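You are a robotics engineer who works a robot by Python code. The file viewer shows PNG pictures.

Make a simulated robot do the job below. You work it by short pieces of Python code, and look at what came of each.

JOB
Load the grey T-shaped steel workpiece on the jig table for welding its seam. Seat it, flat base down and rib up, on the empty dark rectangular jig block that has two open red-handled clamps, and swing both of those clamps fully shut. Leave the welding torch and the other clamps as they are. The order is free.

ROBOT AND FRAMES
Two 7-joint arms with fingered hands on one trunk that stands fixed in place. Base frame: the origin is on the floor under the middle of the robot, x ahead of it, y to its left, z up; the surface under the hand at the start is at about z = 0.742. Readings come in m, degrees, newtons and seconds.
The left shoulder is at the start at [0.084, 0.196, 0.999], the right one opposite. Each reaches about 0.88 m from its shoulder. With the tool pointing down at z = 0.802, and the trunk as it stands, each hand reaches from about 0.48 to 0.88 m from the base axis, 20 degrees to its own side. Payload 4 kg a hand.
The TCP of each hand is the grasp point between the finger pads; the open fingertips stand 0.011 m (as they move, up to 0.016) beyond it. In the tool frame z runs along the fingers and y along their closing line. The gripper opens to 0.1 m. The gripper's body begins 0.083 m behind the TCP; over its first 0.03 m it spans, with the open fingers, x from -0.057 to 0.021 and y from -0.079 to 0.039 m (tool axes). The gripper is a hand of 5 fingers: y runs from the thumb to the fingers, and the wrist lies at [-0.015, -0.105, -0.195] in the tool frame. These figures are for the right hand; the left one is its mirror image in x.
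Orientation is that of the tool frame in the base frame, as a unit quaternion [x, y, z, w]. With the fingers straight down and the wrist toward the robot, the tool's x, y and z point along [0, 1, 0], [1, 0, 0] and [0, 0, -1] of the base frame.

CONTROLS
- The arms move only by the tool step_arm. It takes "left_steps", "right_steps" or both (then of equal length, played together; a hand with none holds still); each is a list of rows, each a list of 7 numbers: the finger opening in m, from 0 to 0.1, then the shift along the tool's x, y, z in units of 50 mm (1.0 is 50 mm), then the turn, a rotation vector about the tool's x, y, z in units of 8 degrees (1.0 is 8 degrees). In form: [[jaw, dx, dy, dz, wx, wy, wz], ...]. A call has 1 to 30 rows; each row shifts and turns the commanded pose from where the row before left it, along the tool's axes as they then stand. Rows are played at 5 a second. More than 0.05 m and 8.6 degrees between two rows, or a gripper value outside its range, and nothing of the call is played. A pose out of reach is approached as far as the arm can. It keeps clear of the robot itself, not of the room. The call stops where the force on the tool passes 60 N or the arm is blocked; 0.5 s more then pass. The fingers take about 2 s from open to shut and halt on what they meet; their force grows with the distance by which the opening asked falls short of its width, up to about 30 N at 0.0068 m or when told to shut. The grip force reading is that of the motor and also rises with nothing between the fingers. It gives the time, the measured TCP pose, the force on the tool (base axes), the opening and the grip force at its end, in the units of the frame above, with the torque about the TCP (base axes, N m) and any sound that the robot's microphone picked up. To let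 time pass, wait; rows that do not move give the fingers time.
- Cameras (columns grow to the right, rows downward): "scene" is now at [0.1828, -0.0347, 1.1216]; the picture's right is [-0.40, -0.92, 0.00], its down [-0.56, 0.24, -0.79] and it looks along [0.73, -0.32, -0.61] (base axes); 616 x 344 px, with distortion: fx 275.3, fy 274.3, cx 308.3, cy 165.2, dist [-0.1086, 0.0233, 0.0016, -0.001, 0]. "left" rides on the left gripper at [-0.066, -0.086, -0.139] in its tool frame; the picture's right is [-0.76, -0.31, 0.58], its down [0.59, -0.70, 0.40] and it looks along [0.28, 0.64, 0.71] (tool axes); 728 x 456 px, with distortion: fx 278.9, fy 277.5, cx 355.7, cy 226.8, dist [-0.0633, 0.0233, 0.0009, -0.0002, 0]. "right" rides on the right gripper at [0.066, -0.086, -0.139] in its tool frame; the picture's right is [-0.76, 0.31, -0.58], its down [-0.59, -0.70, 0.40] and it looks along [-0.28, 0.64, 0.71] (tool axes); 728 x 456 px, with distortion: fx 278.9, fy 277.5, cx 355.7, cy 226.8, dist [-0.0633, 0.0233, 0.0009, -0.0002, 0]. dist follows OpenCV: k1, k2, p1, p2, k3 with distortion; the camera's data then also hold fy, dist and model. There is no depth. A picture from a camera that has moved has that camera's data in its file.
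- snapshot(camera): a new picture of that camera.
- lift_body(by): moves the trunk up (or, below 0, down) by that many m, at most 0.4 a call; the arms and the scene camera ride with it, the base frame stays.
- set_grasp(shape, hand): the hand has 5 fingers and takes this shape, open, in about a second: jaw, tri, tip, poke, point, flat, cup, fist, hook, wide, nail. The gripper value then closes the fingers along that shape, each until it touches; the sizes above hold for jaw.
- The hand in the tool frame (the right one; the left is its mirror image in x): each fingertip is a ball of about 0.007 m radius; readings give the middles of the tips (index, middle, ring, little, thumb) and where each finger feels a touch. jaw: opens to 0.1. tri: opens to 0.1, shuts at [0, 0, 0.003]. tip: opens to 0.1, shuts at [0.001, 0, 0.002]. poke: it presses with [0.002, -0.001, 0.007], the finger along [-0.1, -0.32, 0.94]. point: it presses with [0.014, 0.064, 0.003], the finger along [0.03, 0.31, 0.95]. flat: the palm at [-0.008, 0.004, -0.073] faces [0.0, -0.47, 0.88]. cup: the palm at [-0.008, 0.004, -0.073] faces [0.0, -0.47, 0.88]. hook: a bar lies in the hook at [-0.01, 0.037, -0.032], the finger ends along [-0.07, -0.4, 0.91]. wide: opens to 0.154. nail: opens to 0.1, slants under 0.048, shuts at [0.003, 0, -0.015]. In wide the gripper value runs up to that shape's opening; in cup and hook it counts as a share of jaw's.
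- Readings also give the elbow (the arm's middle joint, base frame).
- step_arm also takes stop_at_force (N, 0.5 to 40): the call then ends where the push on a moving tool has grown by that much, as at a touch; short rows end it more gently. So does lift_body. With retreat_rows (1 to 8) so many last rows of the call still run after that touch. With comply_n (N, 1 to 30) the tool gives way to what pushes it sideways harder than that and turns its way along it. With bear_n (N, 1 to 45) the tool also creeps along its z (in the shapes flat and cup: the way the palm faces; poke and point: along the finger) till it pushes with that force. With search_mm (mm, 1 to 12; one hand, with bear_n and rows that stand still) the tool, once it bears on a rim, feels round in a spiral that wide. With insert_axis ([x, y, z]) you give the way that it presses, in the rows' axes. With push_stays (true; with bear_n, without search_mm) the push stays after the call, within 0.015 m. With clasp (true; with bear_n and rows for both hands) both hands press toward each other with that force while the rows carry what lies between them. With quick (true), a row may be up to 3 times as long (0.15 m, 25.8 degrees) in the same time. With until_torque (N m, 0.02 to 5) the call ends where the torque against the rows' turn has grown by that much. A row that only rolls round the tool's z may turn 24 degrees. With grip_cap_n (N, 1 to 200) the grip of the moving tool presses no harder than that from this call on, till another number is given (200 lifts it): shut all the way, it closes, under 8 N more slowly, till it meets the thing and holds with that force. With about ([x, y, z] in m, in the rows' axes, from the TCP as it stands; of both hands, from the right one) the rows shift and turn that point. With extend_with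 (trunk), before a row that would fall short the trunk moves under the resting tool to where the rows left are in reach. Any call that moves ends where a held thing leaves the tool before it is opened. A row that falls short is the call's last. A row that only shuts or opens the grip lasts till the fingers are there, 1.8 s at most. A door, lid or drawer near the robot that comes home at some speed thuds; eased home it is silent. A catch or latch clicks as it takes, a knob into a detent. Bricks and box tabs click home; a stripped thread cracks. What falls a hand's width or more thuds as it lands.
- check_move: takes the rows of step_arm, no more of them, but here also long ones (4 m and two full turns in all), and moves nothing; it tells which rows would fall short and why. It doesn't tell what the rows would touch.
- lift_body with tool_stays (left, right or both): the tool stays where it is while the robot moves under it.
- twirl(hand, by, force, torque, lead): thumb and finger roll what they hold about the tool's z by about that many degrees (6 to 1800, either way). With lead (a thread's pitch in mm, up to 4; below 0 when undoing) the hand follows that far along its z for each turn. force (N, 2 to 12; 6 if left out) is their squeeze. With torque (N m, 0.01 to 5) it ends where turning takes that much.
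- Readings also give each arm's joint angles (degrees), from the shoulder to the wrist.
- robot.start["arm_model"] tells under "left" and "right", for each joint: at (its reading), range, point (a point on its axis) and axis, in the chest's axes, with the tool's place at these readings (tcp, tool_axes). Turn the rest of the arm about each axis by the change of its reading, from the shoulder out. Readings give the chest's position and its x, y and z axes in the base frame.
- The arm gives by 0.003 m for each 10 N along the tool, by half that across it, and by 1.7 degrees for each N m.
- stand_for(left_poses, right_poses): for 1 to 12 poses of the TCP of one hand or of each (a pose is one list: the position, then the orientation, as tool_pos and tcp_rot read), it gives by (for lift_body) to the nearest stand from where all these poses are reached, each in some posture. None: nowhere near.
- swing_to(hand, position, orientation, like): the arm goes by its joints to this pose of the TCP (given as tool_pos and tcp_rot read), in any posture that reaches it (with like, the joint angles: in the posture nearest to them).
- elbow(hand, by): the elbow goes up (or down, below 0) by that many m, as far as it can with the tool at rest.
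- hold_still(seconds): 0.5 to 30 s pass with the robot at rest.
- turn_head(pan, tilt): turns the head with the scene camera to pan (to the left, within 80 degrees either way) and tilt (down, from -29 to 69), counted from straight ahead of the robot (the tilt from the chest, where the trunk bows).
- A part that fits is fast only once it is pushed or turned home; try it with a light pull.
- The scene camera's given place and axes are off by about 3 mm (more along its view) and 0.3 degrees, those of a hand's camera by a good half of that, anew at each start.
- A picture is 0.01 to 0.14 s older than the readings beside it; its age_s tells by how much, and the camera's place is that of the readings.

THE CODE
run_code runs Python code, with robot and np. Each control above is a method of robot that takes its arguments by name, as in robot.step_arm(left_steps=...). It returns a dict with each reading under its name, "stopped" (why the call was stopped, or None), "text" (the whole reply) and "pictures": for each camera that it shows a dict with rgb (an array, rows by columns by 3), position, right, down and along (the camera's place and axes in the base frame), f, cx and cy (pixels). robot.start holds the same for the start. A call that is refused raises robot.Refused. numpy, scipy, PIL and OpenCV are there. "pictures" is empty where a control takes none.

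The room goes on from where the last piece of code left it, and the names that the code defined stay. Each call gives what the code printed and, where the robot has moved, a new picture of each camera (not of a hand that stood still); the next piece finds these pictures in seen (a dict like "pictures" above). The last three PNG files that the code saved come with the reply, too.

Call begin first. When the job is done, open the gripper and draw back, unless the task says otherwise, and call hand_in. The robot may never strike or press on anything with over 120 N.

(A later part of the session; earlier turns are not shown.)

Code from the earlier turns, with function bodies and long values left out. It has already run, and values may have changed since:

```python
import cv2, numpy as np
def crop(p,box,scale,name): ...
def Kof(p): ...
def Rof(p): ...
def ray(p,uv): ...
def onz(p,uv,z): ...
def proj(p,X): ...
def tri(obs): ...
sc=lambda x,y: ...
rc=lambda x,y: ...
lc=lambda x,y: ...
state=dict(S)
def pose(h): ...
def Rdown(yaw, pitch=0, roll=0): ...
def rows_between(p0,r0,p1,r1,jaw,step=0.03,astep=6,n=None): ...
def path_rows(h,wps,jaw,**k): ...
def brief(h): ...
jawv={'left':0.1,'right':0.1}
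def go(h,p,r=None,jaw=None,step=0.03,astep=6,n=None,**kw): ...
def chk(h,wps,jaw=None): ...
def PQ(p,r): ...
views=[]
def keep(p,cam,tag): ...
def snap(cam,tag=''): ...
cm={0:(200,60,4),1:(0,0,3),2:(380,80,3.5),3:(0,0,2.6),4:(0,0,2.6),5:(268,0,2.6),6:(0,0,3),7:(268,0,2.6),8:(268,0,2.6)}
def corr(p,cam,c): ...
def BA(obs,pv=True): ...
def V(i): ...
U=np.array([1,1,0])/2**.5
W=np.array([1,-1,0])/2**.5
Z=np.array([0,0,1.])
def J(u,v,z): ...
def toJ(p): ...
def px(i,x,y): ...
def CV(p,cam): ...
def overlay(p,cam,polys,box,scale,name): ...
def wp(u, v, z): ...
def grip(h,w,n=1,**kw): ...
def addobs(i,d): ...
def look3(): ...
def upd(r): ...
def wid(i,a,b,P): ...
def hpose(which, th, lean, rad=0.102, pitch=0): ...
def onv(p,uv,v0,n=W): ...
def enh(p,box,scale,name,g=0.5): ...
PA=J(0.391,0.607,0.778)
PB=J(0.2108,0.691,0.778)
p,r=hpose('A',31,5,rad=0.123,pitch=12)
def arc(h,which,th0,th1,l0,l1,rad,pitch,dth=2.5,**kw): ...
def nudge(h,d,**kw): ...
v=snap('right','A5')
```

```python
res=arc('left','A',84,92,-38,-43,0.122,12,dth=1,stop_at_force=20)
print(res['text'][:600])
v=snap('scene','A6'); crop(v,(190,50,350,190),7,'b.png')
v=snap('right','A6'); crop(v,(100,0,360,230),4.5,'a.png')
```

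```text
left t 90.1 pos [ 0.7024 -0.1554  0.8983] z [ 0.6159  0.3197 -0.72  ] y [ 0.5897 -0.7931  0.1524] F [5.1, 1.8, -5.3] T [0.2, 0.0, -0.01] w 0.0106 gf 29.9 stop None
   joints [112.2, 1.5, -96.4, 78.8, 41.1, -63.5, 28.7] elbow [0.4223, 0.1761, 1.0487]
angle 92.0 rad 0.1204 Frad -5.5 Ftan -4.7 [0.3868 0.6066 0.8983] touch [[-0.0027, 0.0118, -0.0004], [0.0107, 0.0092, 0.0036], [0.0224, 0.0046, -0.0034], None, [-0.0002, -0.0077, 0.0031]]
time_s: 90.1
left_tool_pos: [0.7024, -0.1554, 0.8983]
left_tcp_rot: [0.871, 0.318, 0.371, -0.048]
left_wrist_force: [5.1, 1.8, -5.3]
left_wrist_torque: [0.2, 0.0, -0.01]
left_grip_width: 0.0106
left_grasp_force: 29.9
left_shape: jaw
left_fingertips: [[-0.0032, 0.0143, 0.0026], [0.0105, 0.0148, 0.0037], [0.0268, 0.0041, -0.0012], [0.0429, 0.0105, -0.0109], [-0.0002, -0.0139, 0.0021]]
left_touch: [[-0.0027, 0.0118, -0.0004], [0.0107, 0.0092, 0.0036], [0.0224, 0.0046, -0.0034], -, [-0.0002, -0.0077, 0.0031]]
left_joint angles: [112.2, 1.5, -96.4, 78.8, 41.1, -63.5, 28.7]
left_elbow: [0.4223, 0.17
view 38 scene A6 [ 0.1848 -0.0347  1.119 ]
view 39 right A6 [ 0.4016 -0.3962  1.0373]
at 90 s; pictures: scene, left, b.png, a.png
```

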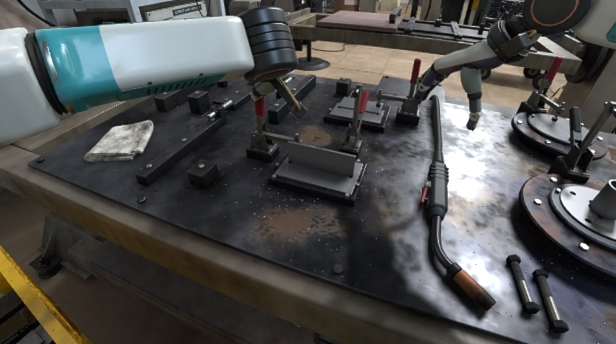

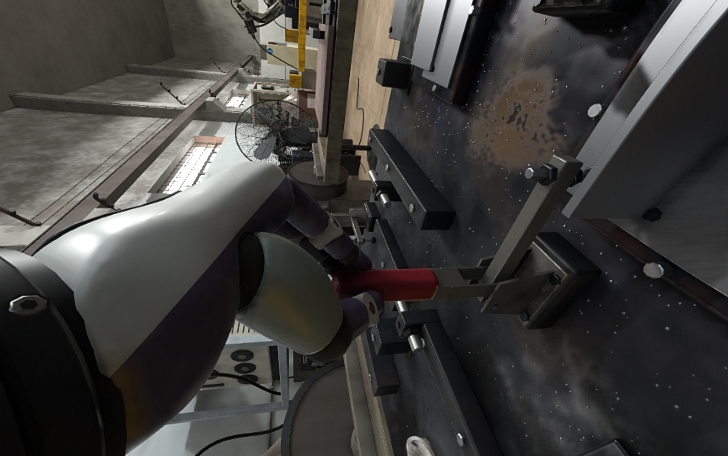

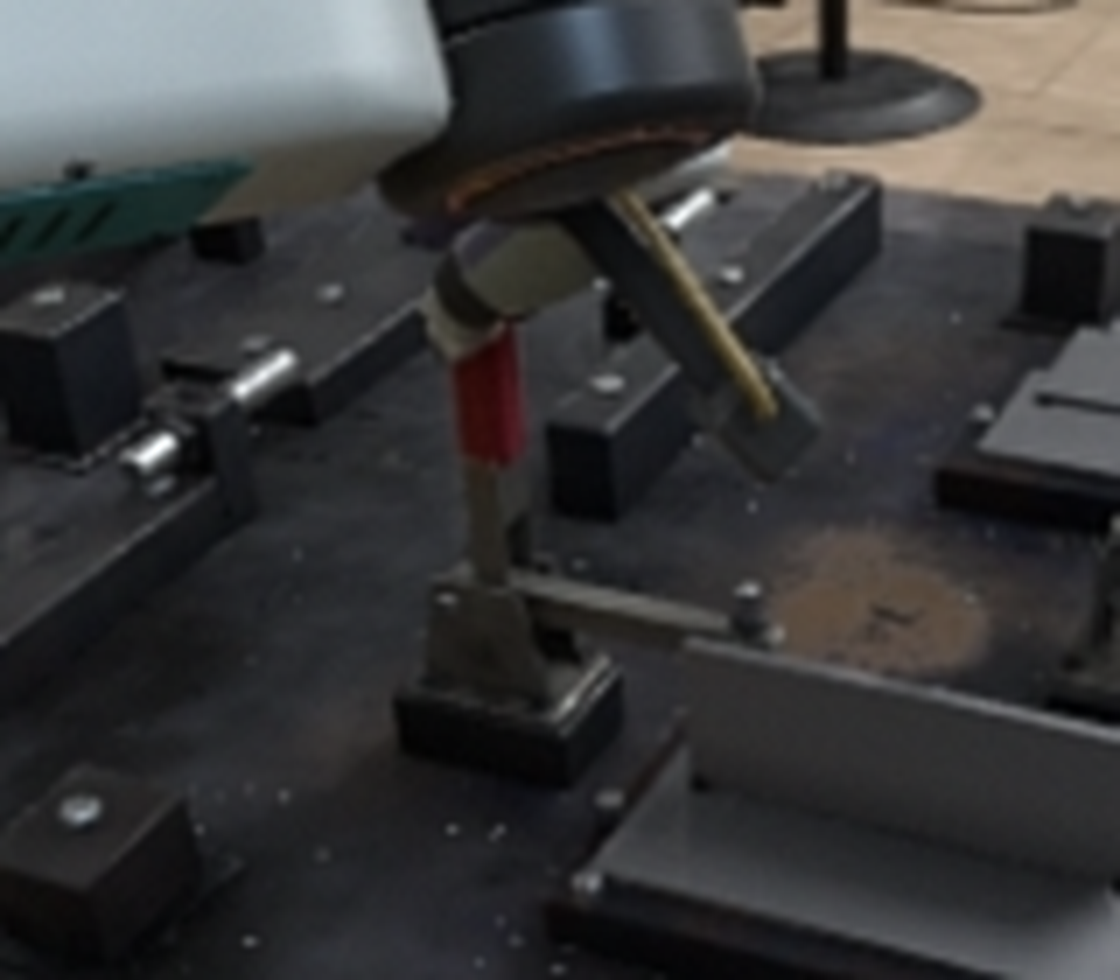

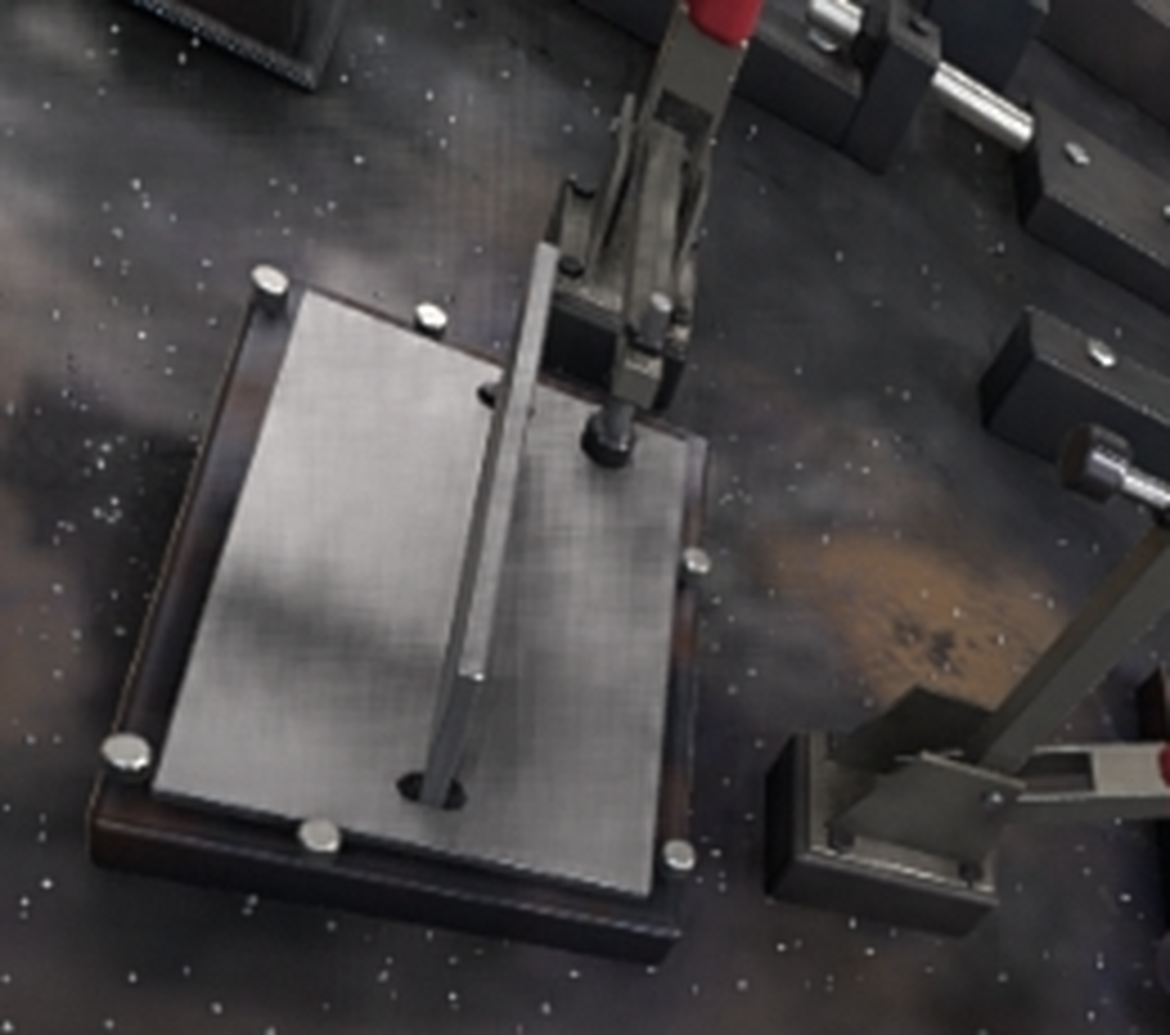

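```python
def handle_angle(p,cam,which,box):
    # red pixels -> plane of the clamp -> principal axis
    q=CV(p,cam);rgb=p['rgb'].astype(float)
    m=(rgb[...,0]>1.7*rgb[...,1])&(rgb[...,0]>1.45*rgb[...,2])&(rgb[...,0]>35)
    ys,xs=np.nonzero(m);k=(xs>=box[0])&(xs<box[2])&(ys>=box[1])&(ys<box[3])
    n,c,out=(W,0.607,U) if which=='A' else (U,0.2108,W)
    Pp=np.array([onv(q,(x,y),c,n) for x,y in zip(xs[k],ys[k])]);a=np.c_[Pp@out,Pp[:,2]]
    return a.mean(0),len(a)
v=snap('left');print(handle_angle(v,'left','A',(390,240,460,320)))
for th in(92,94):
    res=arc('left','A',th,th+2,-43,-44,0.121,12,dth=0.5,stop_at_force=12)
    v=snap('left');print(handle_angle(v,'left','A',(390,240,460,320)))
    if res['stopped'] or abs(np.array(state['left_wrist_force'])@U)>14: break
v=snap('scene','A7'); crop(v,(190,50,350,190),7,'b.png')
```

```text
view 40 left  [ 0.5329 -0.1665  0.9408]
(array([0.3909, 0.8647]), 1406)
left t 91.2 pos [ 0.7024 -0.1557  0.8987] z [ 0.621   0.3356 -0.7084] y [ 0.5958 -0.7893  0.1483] F [8.7, 5.5, -3.6] T [0.1, 0.03, 0.08] w 0.0093 gf 30.4 stop None
   joints [112.3, 0.9, -96.8, 78.6, 40.3, -64.4, 29.0] elbow [0.4224, 0.1705, 1.0501]
angle 92.1 rad 0.1208 Frad -4.0 Ftan -9.9 [0.3866 0.6068 0.8987] touch [[-0.0041, 0.0097, 0.0009], [0.0114, 0.0098, 0.0029], [0.0223, 0.0046, -0.0048], None, [0.0007, -0.0094, 0.0033]]
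view 41 left  [ 0.5327 -0.1681  0.9396]
(array([0.3908, 0.8653]), 1305)
left t 92.5 pos [ 0.7027 -0.156   0.8991] z [ 0.631   0.3428 -0.6959] y [ 0.5966 -0.7878  0.1529] F [12.1, 6.7, -4.0] T [0.1, 0.07, 0.07] w 0.0094 gf 30.1 stop None
   joints [112.3, 0.7, -97.1, 79.0, 39.2, -65.0, 29.6] elbow [0.4224, 0.1687, 1.0504]
angle 92.1 rad 0.1212 Frad -4.5 Ftan -13.1 [0.3866 0.6072 0.8991] touch [[-0.0025, 0.0101, 0.0009], [0.0111, 0.0099, 0.0043], [0.0229, 0.0044, -0.0035], None, [0.0006, -0.0077, 0.0025]]
view 42 left  [ 0.5314 -0.1682  0.9368]
(array([0.3928, 0.8647]), 1439)
view 43 scene A7 [ 0.1852 -0.0343  1.1189]
at 92 s; pictures: scene, b.png
```

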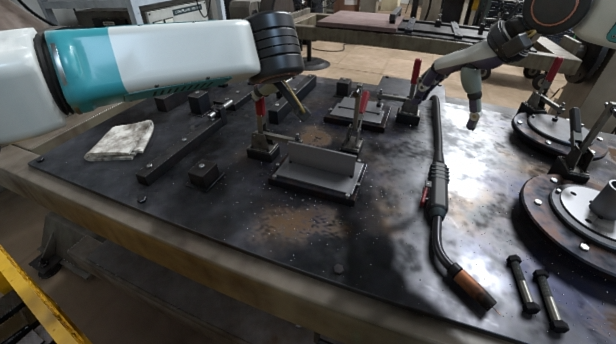

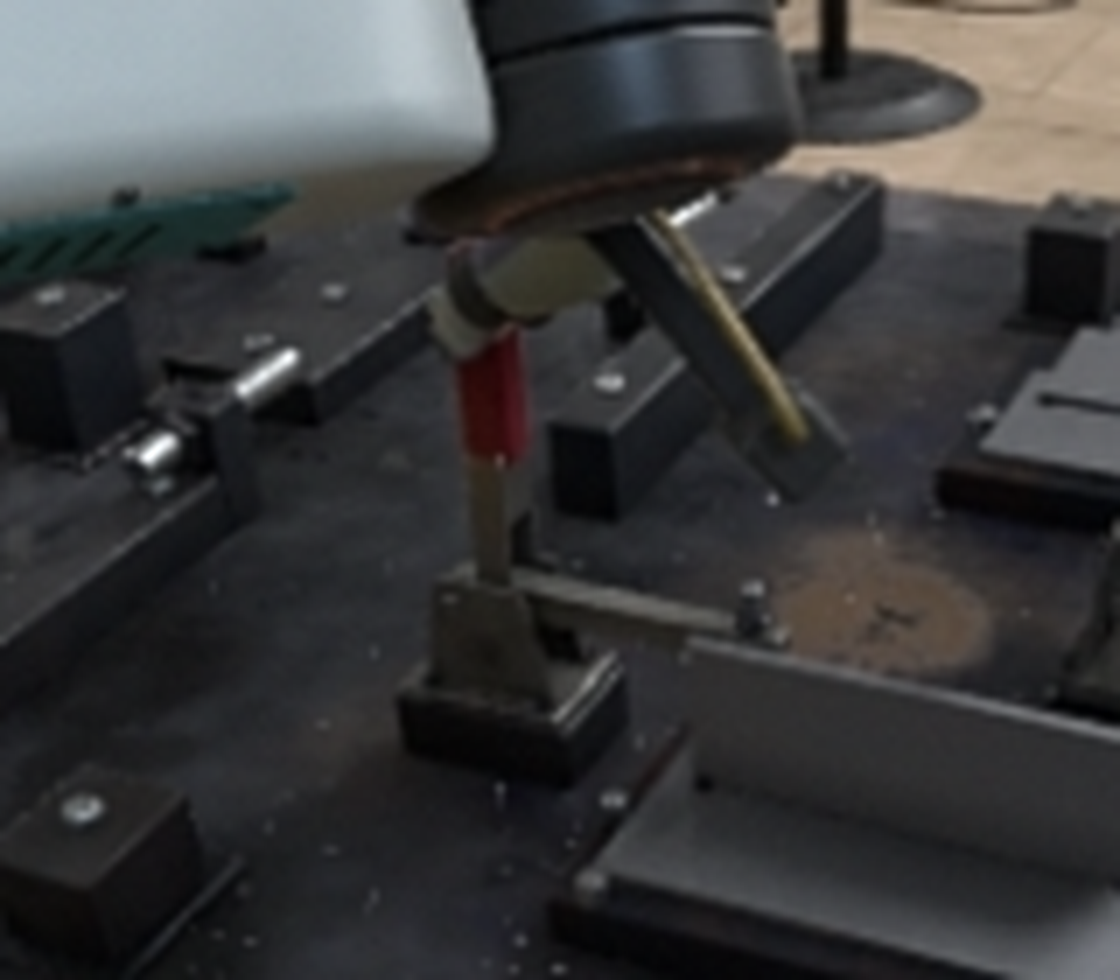

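```python
res=arc('left','A',96,93,-44,-43,0.121,12,dth=1)
grip('left',0.03,n=2);grip('left',0.06,n=2)
p,r=pose('left')
go('left',p-r.apply([0,0,0.03])+0.05*Z,r,step=0.008,stop_at_force=5)
go('left',J(0.46,0.47,0.96),Rdown(-45,12),step=0.02,astep=4)
v=snap('left','A8'); crop(v,(330,0,728,330),3,'a.png');cm[len(views)-1]=(330,0,3)
v=snap('scene','A8'); crop(v,(220,40,440,210),5.4,'b.png');cm[len(views)-1]=(220,40,5.4)
```

```text
left t 93.6 pos [ 0.7035 -0.1557  0.8986] z [ 0.6245  0.3353 -0.7054] y [ 0.5924 -0.7919  0.148 ] F [5.7, 3.7, -3.0] T [0.07, 0.05, 0.05] w 0.0094 gf 30.0 stop None
   joints [112.2, 1.0, -96.6, 78.7, 40.1, -64.3, 28.6] elbow [0.4239, 0.1736, 1.0499]
angle 91.7 rad 0.1207 Frad -3.2 Ftan -6.6 [0.3874 0.6075 0.8986] touch [[-0.005, 0.0098, 0.0008], [0.0105, 0.0103, 0.003], [0.0223, 0.006, -0.0024], None, [-0.0007, -0.0091, 0.0028]]
left t 95.7 pos [ 0.7028 -0.1535  0.9001] z [ 0.6261  0.3309 -0.7061] y [ 0.5892 -0.7938  0.1505] F [0.4, 0.5, -0.4] T [0.0, 0.01, -0.01] w 0.0292 gf 0.0 stop None
   joints [112.1, 1.1, -96.5, 78.7, 40.1, -64.1, 28.6] elbow [0.4243, 0.1737, 1.0509]
left t 96.9 pos [ 0.7028 -0.1534  0.9002] z [ 0.6261  0.3309 -0.7061] y [ 0.5892 -0.7938  0.1505] F [0.2, 0.6, -0.2] T [0.03, -0.01, 0.0] w 0.0587 gf 0.1 stop None
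   joints [112.1, 1.1, -96.5, 78.7, 40.1, -64.1, 28.6] elbow [0.4243, 0.1737, 1.0509]
left t 100.3 pos [ 0.6831 -0.167   0.9732] z [ 0.6261  0.3309 -0.7061] y [ 0.5892 -0.7938  0.1505] F [0.9, 0.1, 0.7] T [-0.01, -0.01, -0.01] w 0.0587 gf 0.1 stop None
   joints [118.4, -0.1, -91.6, 78.7, 47.0, -68.7, 24.3] elbow [0.4181, 0.1658, 1.0883]
left t 102.9 pos [ 0.6585 -0.007   0.96  ] z [ 0.1491 -0.1471 -0.9778] y [ 0.6905 -0.6924  0.2094] F [-0.6, 0.5, 0.3] T [0.01, 0.0, 0.0] w 0.0587 gf 0.0 stop None
   joints [106.8, 31.5, -74.3, 90.4, 81.2, -60.5, 16.3] elbow [0.3943, 0.3508, 1.0313]
view 44 left A8 [0.5332 0.026  1.0785]
view 45 scene A8 [ 0.1828 -0.0351  1.1213]
at 103 s; pictures: scene, left, a.png, b.png
```

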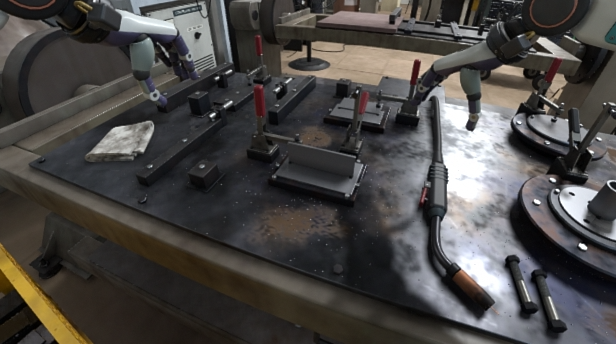

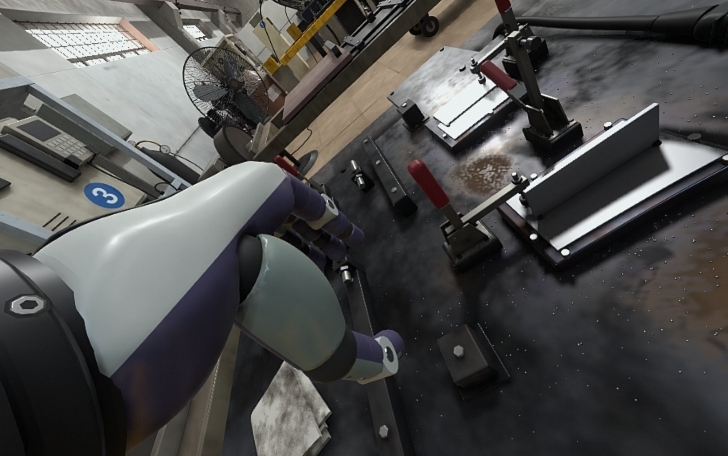

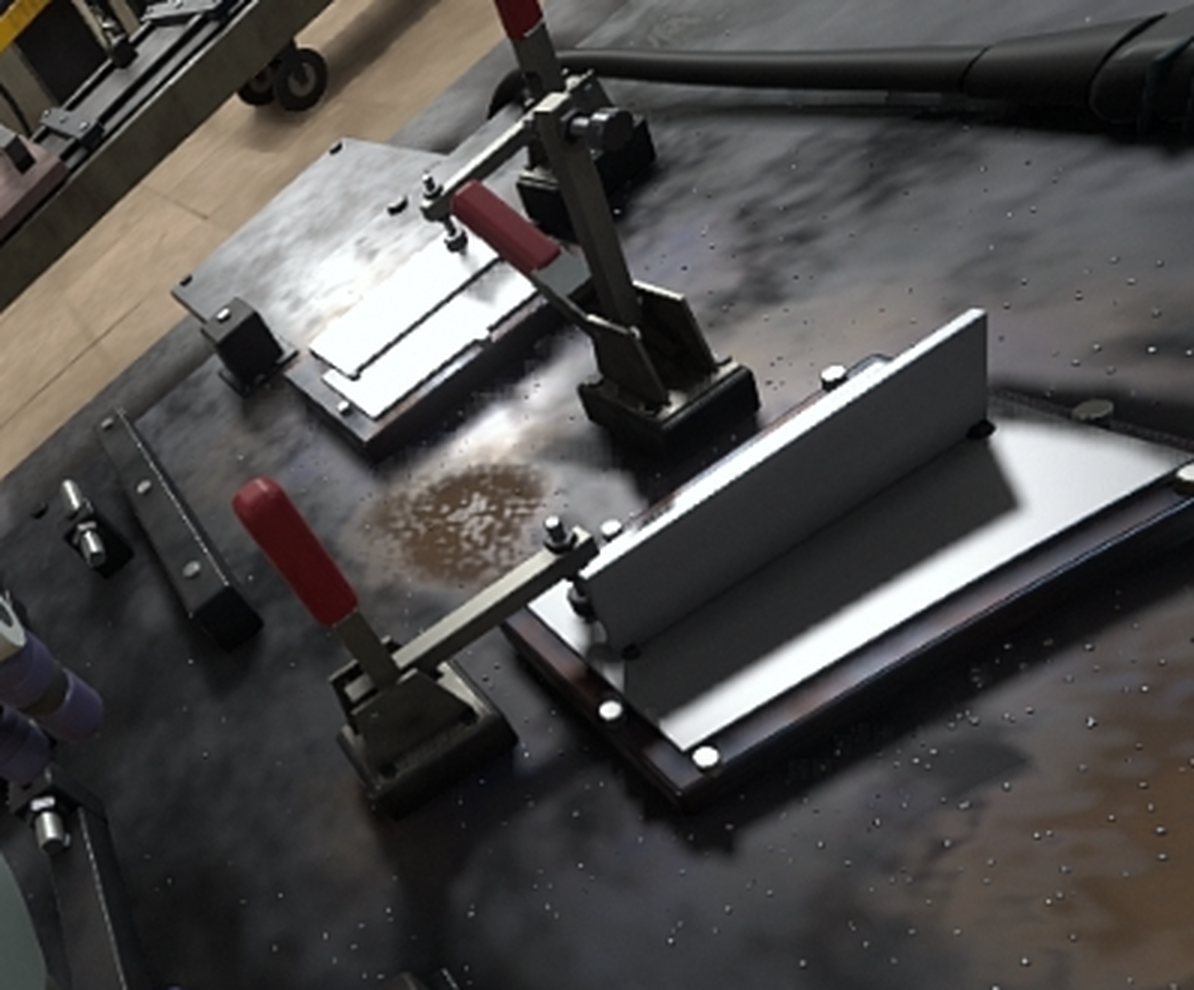

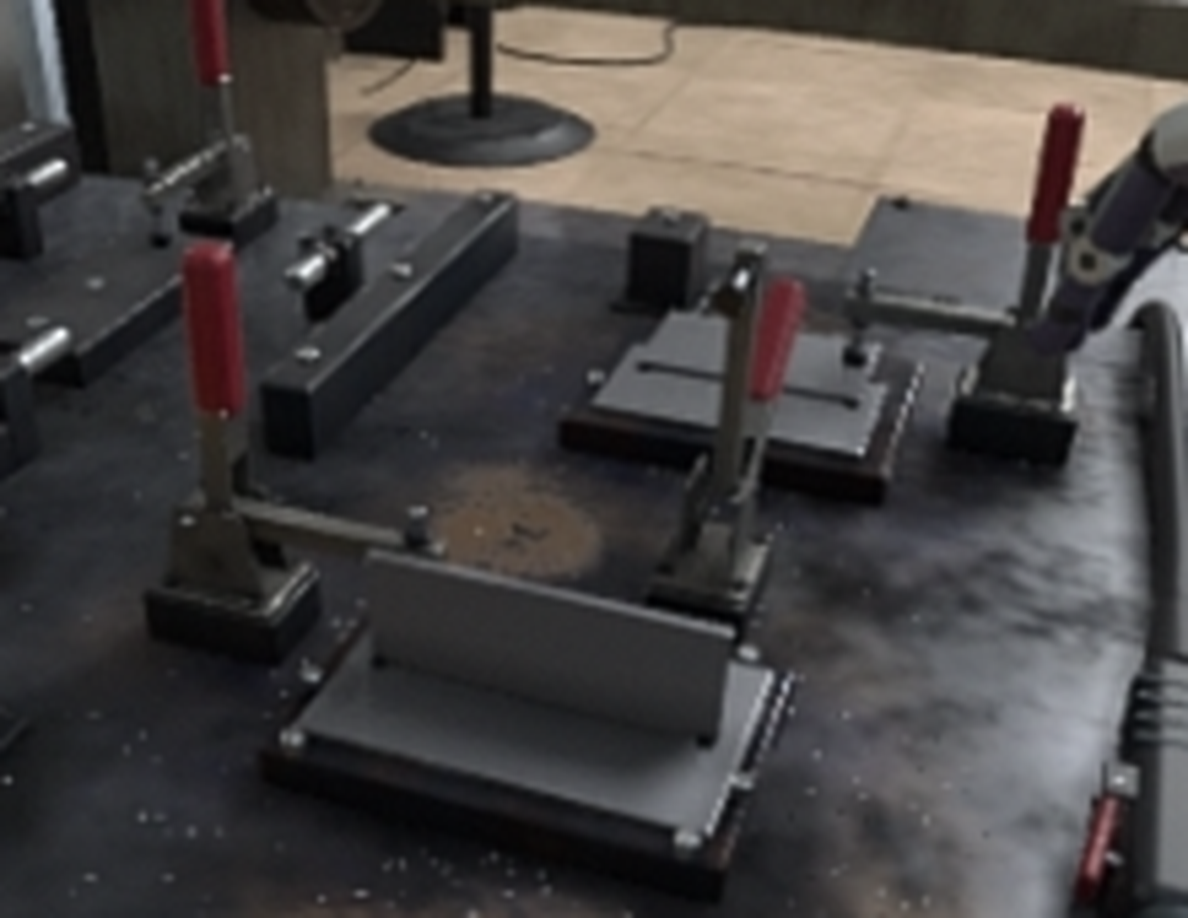

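```python
def red_axis(p,cam,n,c,out,box):
    q=CV(p,cam);rgb=cv2.resize(p['rgb'],None,fx=3,fy=3,interpolation=cv2.INTER_CUBIC).astype(float)
    m=(rgb[...,0]>1.45*rgb[...,1])&(rgb[...,0]-rgb[...,1]>18)&(rgb[...,0]>1.25*rgb[...,2])
    ys,xs=np.nonzero(m);xs=(xs+.5)/3-.5;ys=(ys+.5)/3-.5
    k=(xs>=box[0])&(xs<box[2])&(ys>=box[1])&(ys<box[3])
    Pp=np.array([onv(q,(x,y),c,n) for x,y in zip(xs[k],ys[k])]);a=np.c_[Pp@out,Pp[:,2]]
    zc=np.median(a[:,1]);kk=abs(a[:,1]-zc)<0.022
    s=np.polyfit(a[kk,1],a[kk,0],1)[0]
    return a.mean(0),'elev %.1f'%(90-np.degrees(np.arctan(s))),a[:,1].max()
print('A',red_axis(views[45],'scene',W,0.607,U,(248,80,270,120)),red_axis(views[44],'left',W,0.607,U,(400,155,455,212)))
print('C',red_axis(views[45],'scene',W,0.913,-U,(405,55,425,88)),red_axis(views[5],'left',W,0.913,-U,(325,18,362,62)))
p,r=hpose('B',31,5,rad=0.123,pitch=12)
p0,r0=pose('right')
c=chk('right',[(p0+0.07*Z,r0),(p+0.12*Z,r),(p,r),hpose('B',60,-20,0.122,12),hpose('B',94,-44,0.122,12)])
if 'every row' in c['text']:
    go('right',p0+0.07*Z,r0,jaw=0.055)
    go('right',p+0.12*Z,r,step=0.025,astep=4)
    go('right',p+0.05*Z,r,step=0.01,stop_at_force=4)
```

```text
A (array([0.3903, 0.8843]), 'elev 90.9', np.float64(0.9205761137119994)) (array([0.3944, 0.8846]), 'elev 90.9', np.float64(0.9205797535117544))
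C (array([-0.1035,  0.8859]), 'elev 90.7', np.float64(0.9189807966547473)) (array([-0.1039,  0.8867]), 'elev 90.8', np.float64(0.9195446236334384))
18 every row is in reach
right fingertips at the last pose, as now bent (base frame): [[0.661, -0.287, 0.904], [0.674, -0.295, 0.913], [0.68, -0.302, 0.928], [0.672, -0.306, 0.952], [0.599, -0.38, 0.889]]
right t 103.9 pos [ 0.5011 -0.4362  0.9697] z [ 0.0056  0.0007 -1.    ] y [0.9661 0.258  0.0056] F [0.5, -0.9, -0.4] T [0.01, 0.0, -0.03] w 0.0649 gf 0.1 stop None
   joints [21.9, 102.1, 8.3, 103.5, 105.9, -67.0, 0.6] elbow [0.1016, -0.5302, 1.0803]
right t 107.1 pos [ 0.7123 -0.4164  0.9601] z [ 0.0862  0.2096 -0.974 ] y [0.7072 0.6758 0.208 ] F [0.6, -0.1, -0.5] T [0.0, 0.0, -0.01] w 0.0559 gf 0.0 stop None
   joints [-57.6, 137.6, 63.3, 25.1, 153.7, -79.4, -63.2] elbow [0.347, -0.405, 1.0766]
right t 110.2 pos [ 0.7095 -0.4143  0.8912] z [ 0.0875  0.2048 -0.9749] y [0.7008 0.6829 0.2063] F [-0.3, -0.2, 0.2] T [-0.01, 0.01, -0.01] w 0.0559 gf 0.2 stop None
   joints [-61.6, 131.5, 63.9, 37.6, 153.4, -69.5, -65.2] elbow [0.3251, -0.4355, 1.0526]
at 110 s; pictures: scene, right
```

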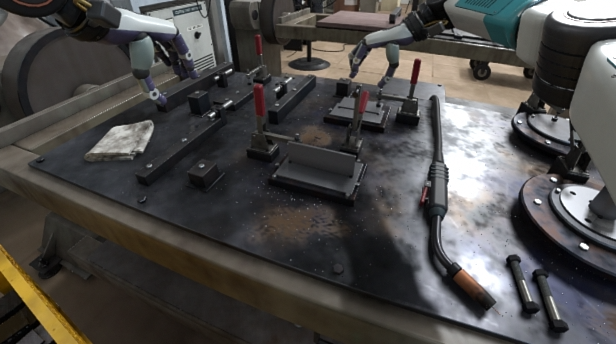

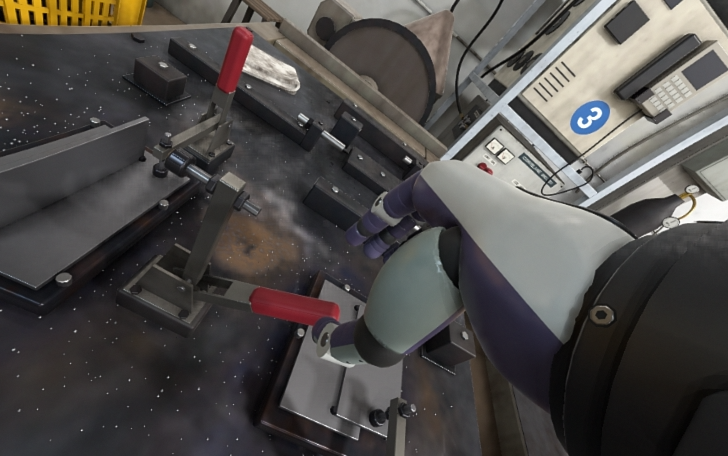

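```python
p,r=hpose('B',31,5,rad=0.123,pitch=12)
go('right',p,r,step=0.008,stop_at_force=4)
print(toJ(pose('right')[0]),toJ(p),state.get('right_touch'))
chk('right',[hpose('B',a,l,0.122,12) for a,l in((46,-8),(66,-25),(84,-38),(95,-44))])
v=snap('right','B2'); crop(v,(90,100,430,400),3.5,'a.png')
print(red_axis(v,'right',U,0.2108,W,(270,240,400,320)))
```

```text
right t 112.7 pos [ 0.7155 -0.4134  0.841 ] z [ 0.0886  0.2043 -0.9749] y [0.7083 0.6752 0.2058] F [0.0, -0.2, 0.0] T [-0.02, -0.02, 0.02] w 0.0559 gf 0.1 stop None
   joints [-67.3, 131.5, 65.2, 37.5, 154.9, -65.8, -68.4] elbow [0.3305, -0.4353, 1.0268]
[0.2136 0.7983 0.841 ] [0.2108 0.7964 0.8413] None
8 every row is in reach
right fingertips at the last pose, as now bent (base frame): [[0.648, -0.304, 0.898], [0.657, -0.312, 0.91], [0.663, -0.319, 0.923], [0.663, -0.322, 0.944], [0.61, -0.362, 0.893]]
view 46 right B2 [ 0.5956 -0.4518  0.9659]
(array([0.7823, 0.8324]), 'elev 51.0', np.float64(0.8610534162044228))
at 113 s; pictures: scene, right, a.png
```

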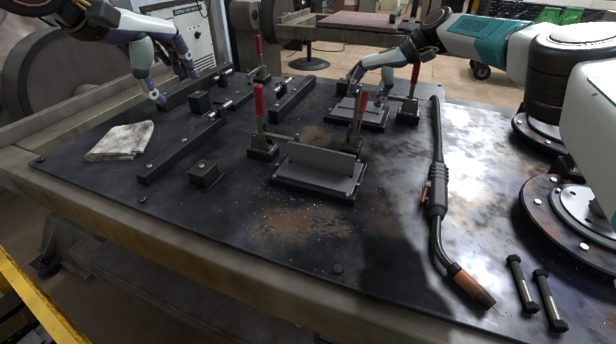

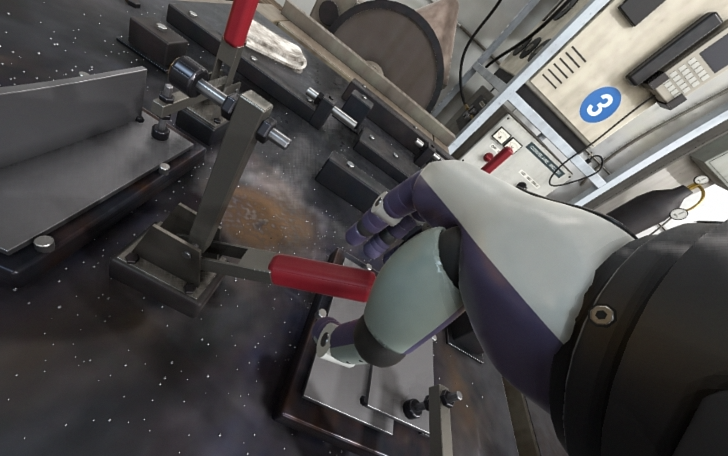

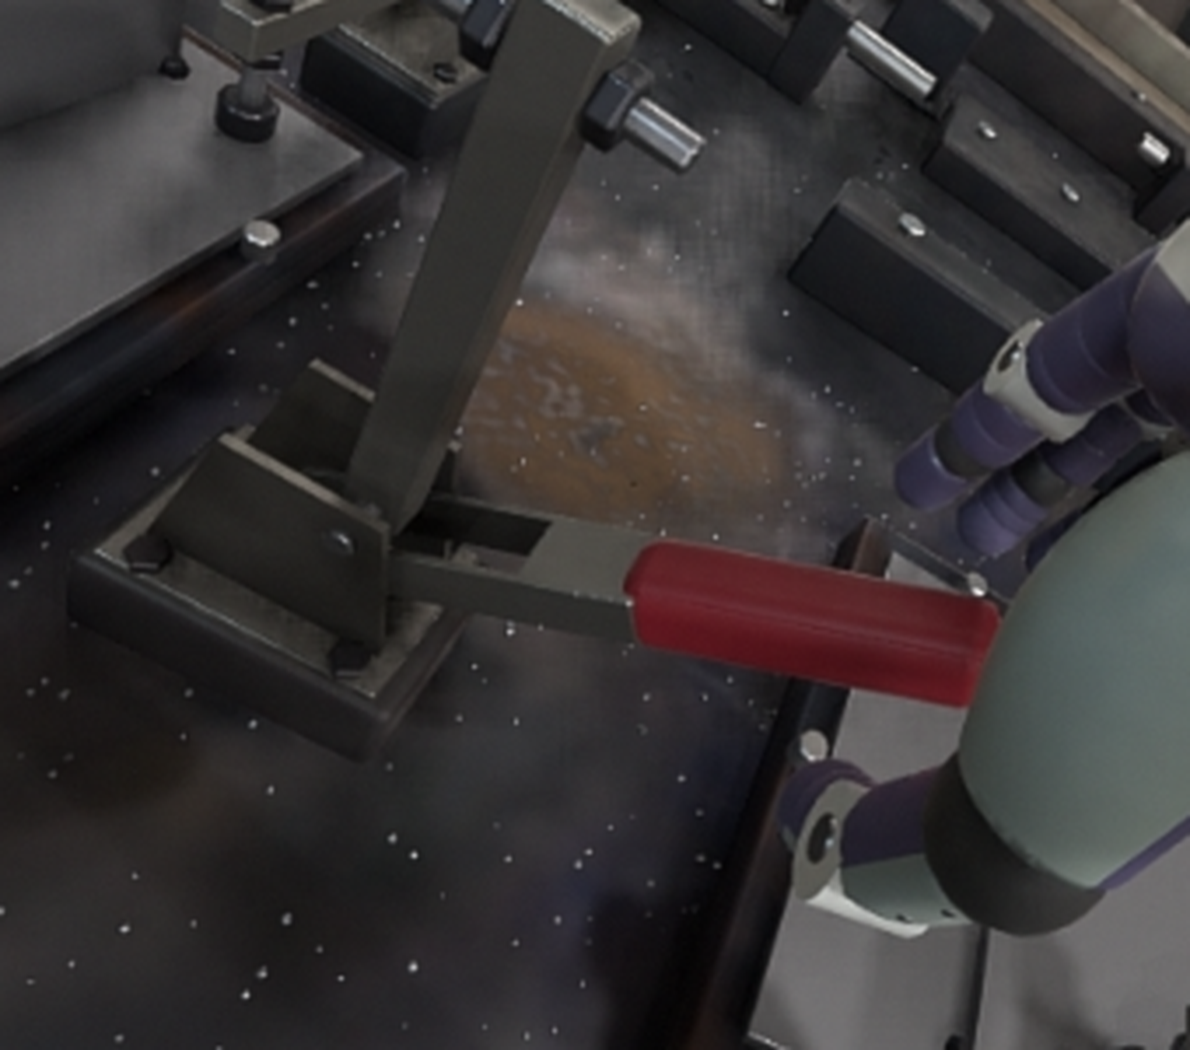

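```python
p,r=hpose('B',31,5,rad=0.1225,pitch=12)
go('right',p,r,n=3)
print(toJ(pose('right')[0]),toJ(p))
grip('right',0.03)
grip('right',0.0,n=3)
print(toJ(pose('right')[0]),state.get('right_touch'))
res=arc('right','B',31,46,5,-8,0.122,12,stop_at_force=15)
v=snap('left','B3'); crop(v,(430,0,728,250),4,'a.png')
```

```text
right t 114.4 pos [ 0.7113 -0.4145  0.8421] z [ 0.0839  0.2061 -0.9749] y [0.7026 0.6816 0.2046] F [0.2, 0.9, 0.1] T [0.01, 0.01, -0.01] w 0.0559 gf 0.1 stop None
   joints [-67.0, 130.7, 65.1, 38.8, 154.7, -65.9, -68.5] elbow [0.3301, -0.4394, 1.028]
[0.2099 0.7961 0.8421] [0.2108 0.796  0.8411]
right t 115.7 pos [ 0.7112 -0.4149  0.842 ] z [ 0.0839  0.2061 -0.9749] y [0.7026 0.6816 0.2046] F [0.2, 0.1, 0.3] T [0.02, 0.01, 0.01] w 0.0288 gf 0.1 stop None
   joints [-67.0, 130.7, 65.1, 38.7, 154.7, -65.9, -68.5] elbow [0.3301, -0.4394, 1.028]
right t 117.3 pos [ 0.7098 -0.4154  0.8409] z [ 0.083   0.2045 -0.9753] y [0.7014 0.6832 0.203 ] F [-1.1, -0.3, 0.5] T [-0.08, 0.06, 0.07] w 0.0125 gf 29.9 stop None
   joints [-67.0, 130.8, 65.1, 38.6, 154.6, -66.1, -68.6] elbow [0.328, -0.438, 1.0325]
[0.2082 0.7956 0.8409] [[0.0041, 0.0111, -0.0006], [-0.0116, 0.0099, 0.0031], [-0.0227, 0.0088, 0.0008], None, [0.0, -0.0084, 0.0033]]
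right t 119.1 pos [ 0.6956 -0.4013  0.8668] z [ 0.2416  0.0526 -0.9689] y [0.6672 0.7161 0.2053] F [-2.5, 1.0, -4.3] T [-0.1, 0.09, 0.08] w 0.0116 gf 30.3 stop None
   joints [-52.3, 121.0, 55.1, 65.9, 144.8, -47.0, -64.2] elbow [0.2719, -0.4819, 1.065]
angle 46.4 rad 0.1227 Frad -4.8 Ftan -1.2 [0.2081 0.7756 0.8668] touch [[0.0029, 0.0113, -0.0002], [-0.0115, 0.0096, 0.0027], [-0.0229, 0.0086, -0.0002], None, [-0.0001, -0.0087, 0.0029]]
view 47 left B3 [0.5311 0.0244 1.0772]
at 119 s; pictures: scene, right, a.png
```

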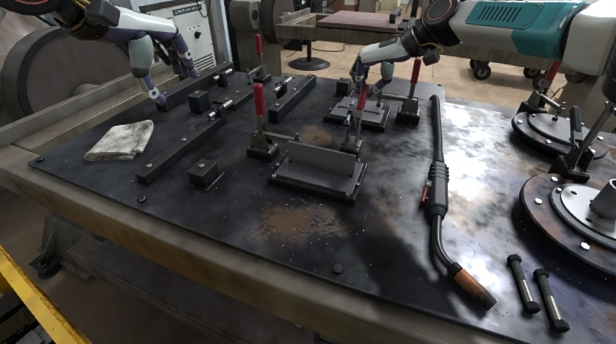

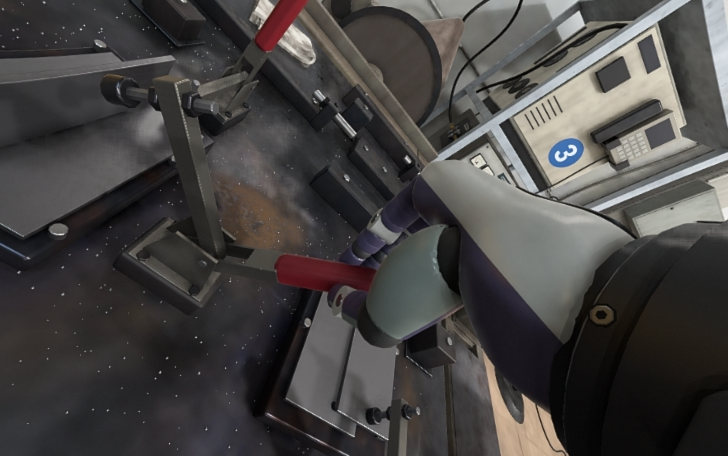

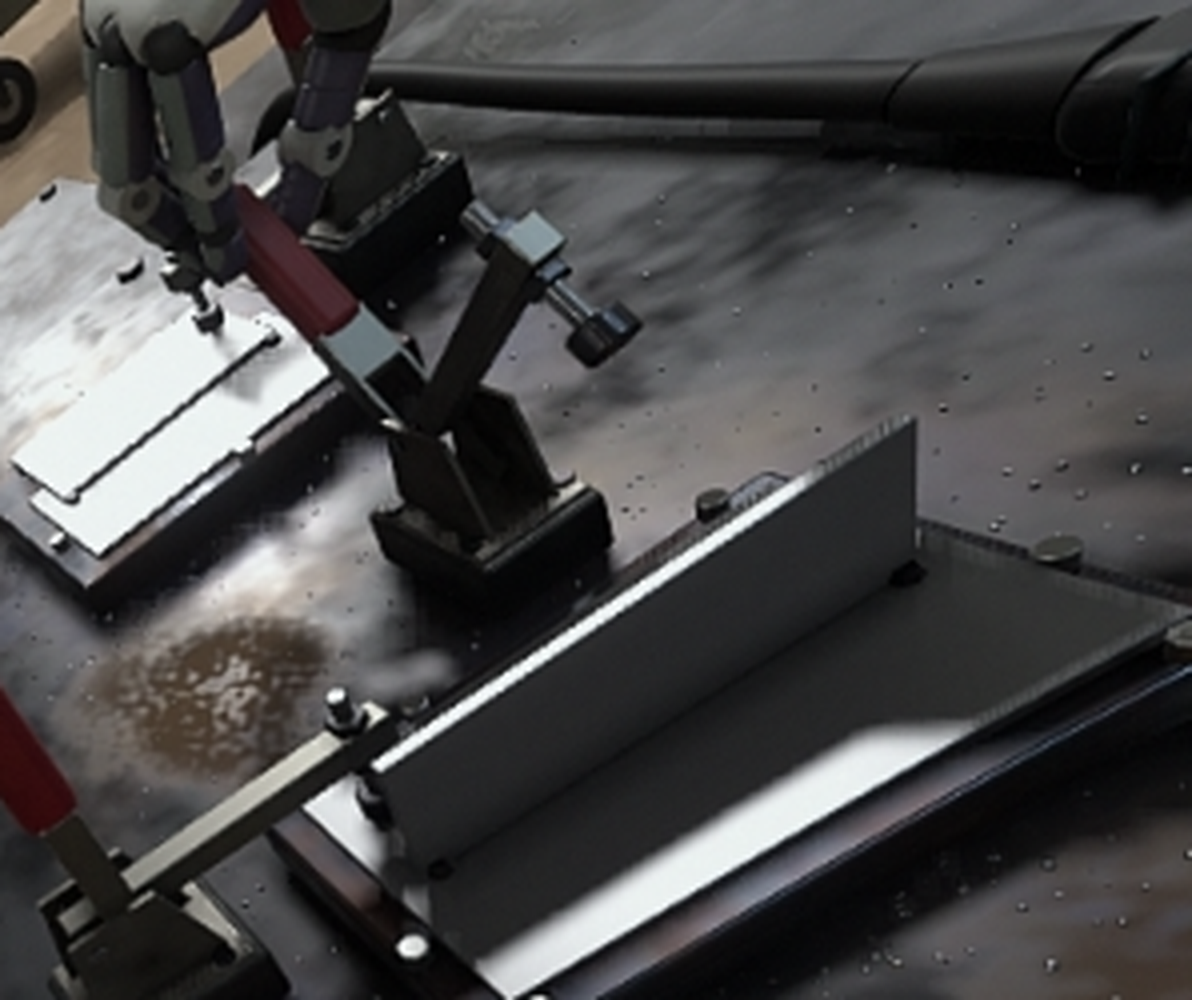

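```python
res=arc('right','B',46,66,-8,-25,0.121,12,stop_at_force=15)
if not res['stopped']:
    res=arc('right','B',66,84,-25,-38,0.121,12,dth=2,stop_at_force=15)
v=snap('left','B4'); crop(v,(430,0,728,250),4,'a.png')
```

```text
right t 121.3 pos [ 0.6717 -0.3761  0.8901] z [ 0.4373 -0.146  -0.8874] y [0.6292 0.7547 0.1859] F [-2.7, -1.1, -5.3] T [-0.09, 0.01, -0.14] w 0.0116 gf 29.9 stop None
   joints [-35.1, 114.6, 42.1, 90.5, 119.2, -29.4, -47.8] elbow [0.2208, -0.5004, 1.0914]
angle 66.0 rad 0.1227 Frad -5.3 Ftan -1.1 [0.209  0.7409 0.8901] touch [[0.0104, 0.0102, 0.0021], [-0.0121, 0.0094, 0.002], [-0.0215, 0.0059, -0.0023], None, [0.0011, -0.0091, 0.0028]]
right t 123.5 pos [ 0.6477 -0.3523  0.8987] z [ 0.5702 -0.277  -0.7734] y [0.6021 0.7813 0.1641] F [0.9, -0.7, -9.0] T [-0.12, 0.07, -0.06] w 0.011 gf 29.4 stop None
   joints [-20.7, 113.9, 27.3, 107.0, 80.6, -20.2, -15.5] elbow [0.1906, -0.5052, 1.1052]
angle 82.4 rad 0.1218 Frad -8.8 Ftan -2.3 [0.2089 0.7071 0.8987] touch [[0.0027, 0.0105, -0.0009], [-0.0099, 0.0102, 0.0024], [-0.0207, 0.0046, -0.0024], None, [-0.0004, -0.0087, 0.0034]]
view 48 left B4 [0.5318 0.0244 1.0769]
at 124 s; pictures: scene, right, a.png
```

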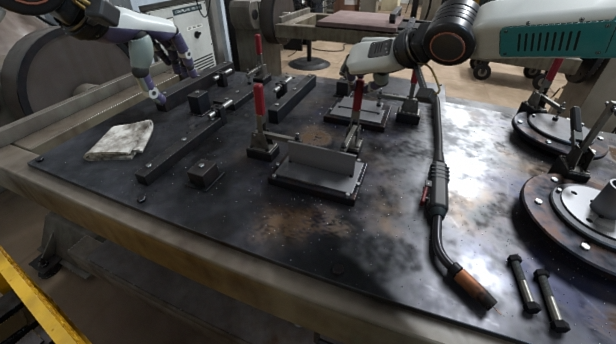

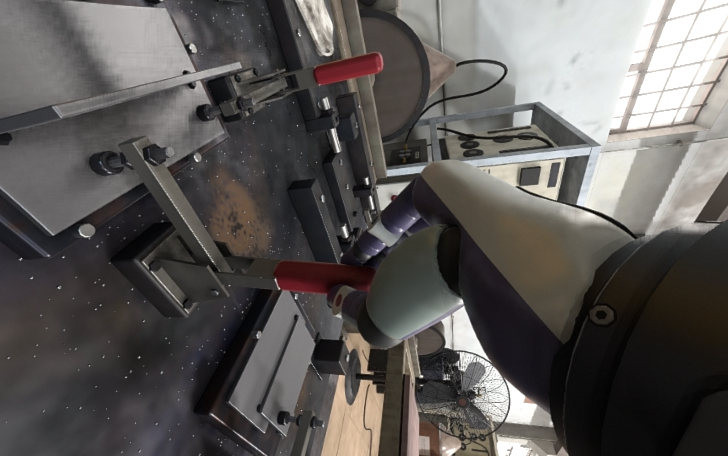

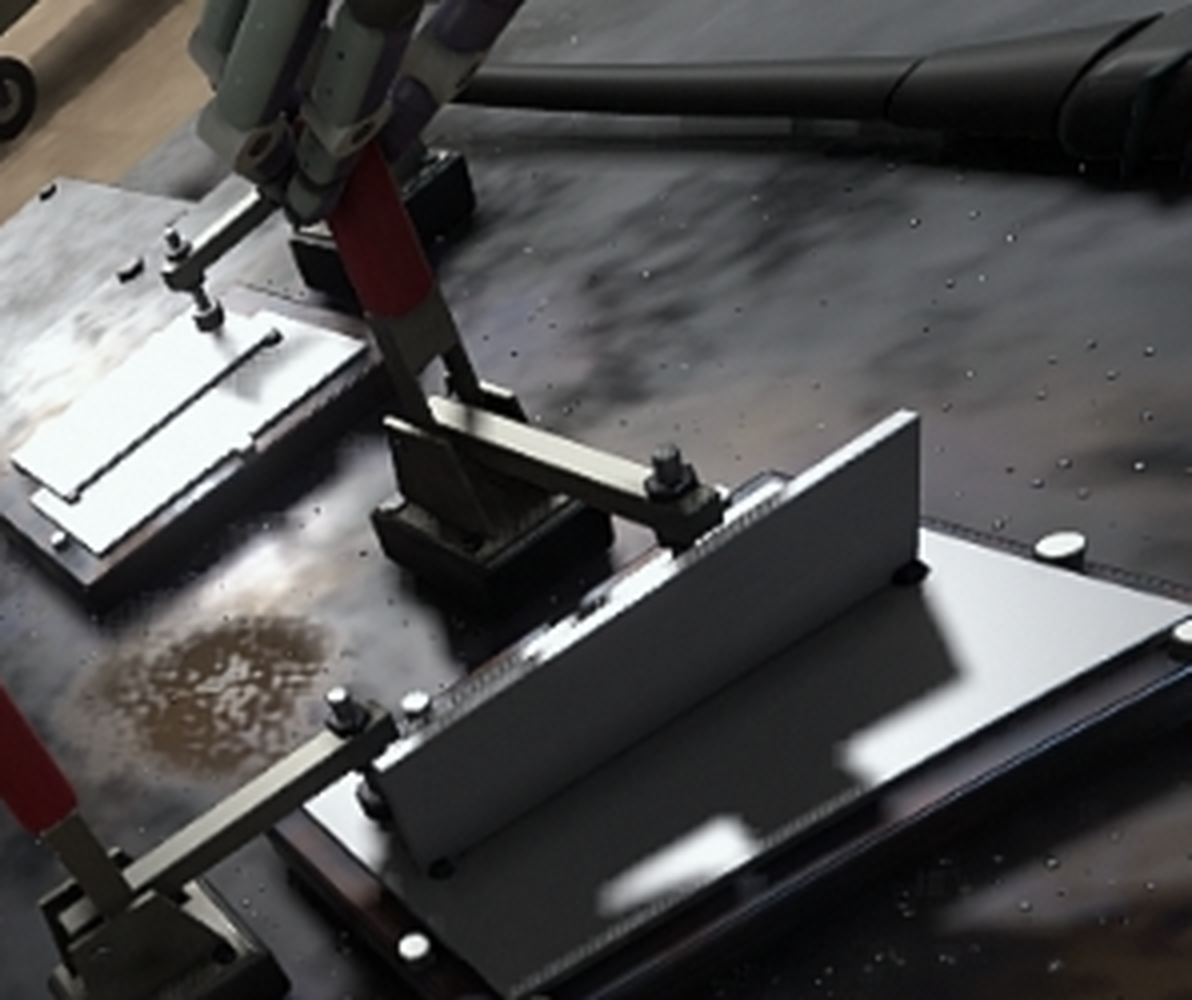

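```python
upd(robot.step_arm(right_steps=[[0.0,*map(float,pose('right')[1].inv().apply([0,0,-0.002])/0.05),0,0,0]]))
res=arc('right','B',84,92,-38,-43,0.120,12,dth=1,stop_at_force=18)
for th in(92,94,96):
    if res['stopped'] or abs(np.array(state['right_wrist_force'])@W)>12: break
    res=arc('right','B',th,th+2,-43,-43.5,0.120,12,dth=0.5,stop_at_force=12);thB=th+2
v=snap('left','B5'); crop(v,(430,0,728,250),4,'a.png')
v=snap('right','B5'); print(red_axis(v,'right',U,0.2108,W,(270,240,400,320)))
```

```text
right t 126.2 pos [ 0.635  -0.3386  0.8985] z [ 0.6159 -0.3233 -0.7185] y [0.5932 0.7904 0.1528] F [1.2, -3.4, -2.8] T [-0.08, 0.03, -0.16] w 0.0114 gf 30.1 stop None
   joints [-21.8, 110.3, 30.6, 113.6, 60.4, -24.7, -1.2] elbow [0.1812, -0.5116, 1.0899]
angle 91.2 rad 0.1205 Frad -2.9 Ftan -3.2 [0.2096 0.6884 0.8985] touch [[0.0031, 0.0109, 0.0001], [-0.0094, 0.0107, 0.0035], [-0.0206, 0.0065, -0.004], None, [-0.0007, -0.0095, 0.0033]]
right t 127.4 pos [ 0.6342 -0.3387  0.8981] z [ 0.6227 -0.3274 -0.7107] y [0.5916 0.7914 0.1538] F [7.5, -4.8, -0.8] T [-0.02, 0.02, -0.13] w 0.0107 gf 30.1 stop None
   joints [-22.0, 109.7, 30.9, 114.2, 58.6, -25.0, -0.3] elbow [0.1815, -0.5136, 1.089]
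angle 91.5 rad 0.1201 Frad -1.0 Ftan -8.7 [0.209  0.6879 0.8981] touch [[0.0039, 0.0121, 0.0001], [-0.0098, 0.0098, 0.0023], [-0.0222, 0.0061, -0.0037], None, [-0.0013, -0.0081, 0.0032]]
right t 128.7 pos [ 0.6291 -0.336   0.8989] z [ 0.6266 -0.3302 -0.7059] y [0.5903 0.7925 0.1533] F [3.6, -4.5, 2.6] T [-0.06, 0.12, 0.03] w 0.004 gf 30.0 stop None
   joints [-21.9, 108.9, 31.4, 115.6, 56.5, -26.2, 1.0] elbow [0.1781, -0.5161, 1.085]
angle 94.1 rad 0.1212 Frad 2.2 Ftan -5.9 [0.2073 0.6824 0.8989] touch [[-0.0002, 0.0082, 0.0051], [-0.0117, 0.0115, 0.005], [-0.0265, 0.0074, 0.0003], None, [-0.0041, -0.007, 0.0033]]
right t 130.2 pos [ 0.6295 -0.3367  0.9009] z [ 0.6354 -0.3371 -0.6947] y [0.5891 0.7933 0.1538] F [7.8, -10.2, 5.5] T [0.06, -0.02, -0.01] w 0.0 gf 29.5 stop None
   joints [-22.1, 108.7, 31.8, 116.1, 54.8, -26.6, 1.9] elbow [0.1792, -0.5142, 1.0805]
angle 93.6 rad 0.1231 Frad 4.7 Ftan -13.1 [0.207  0.6832 0.9009] touch [[0.0055, 0.0093, 0.0074], [-0.0138, 0.0114, 0.0051], [-0.0257, 0.0074, 0.0016], None, [-0.003, -0.0076, 0.0055]]
view 49 left B5 [0.5315 0.0239 1.0768]
view 50 right B5 [ 0.4587 -0.3226  0.9374]
(array([0.693 , 0.8702]), 'elev 94.2', np.float64(0.9146939033121825))
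at 130 s; pictures: scene, right, a.png
```

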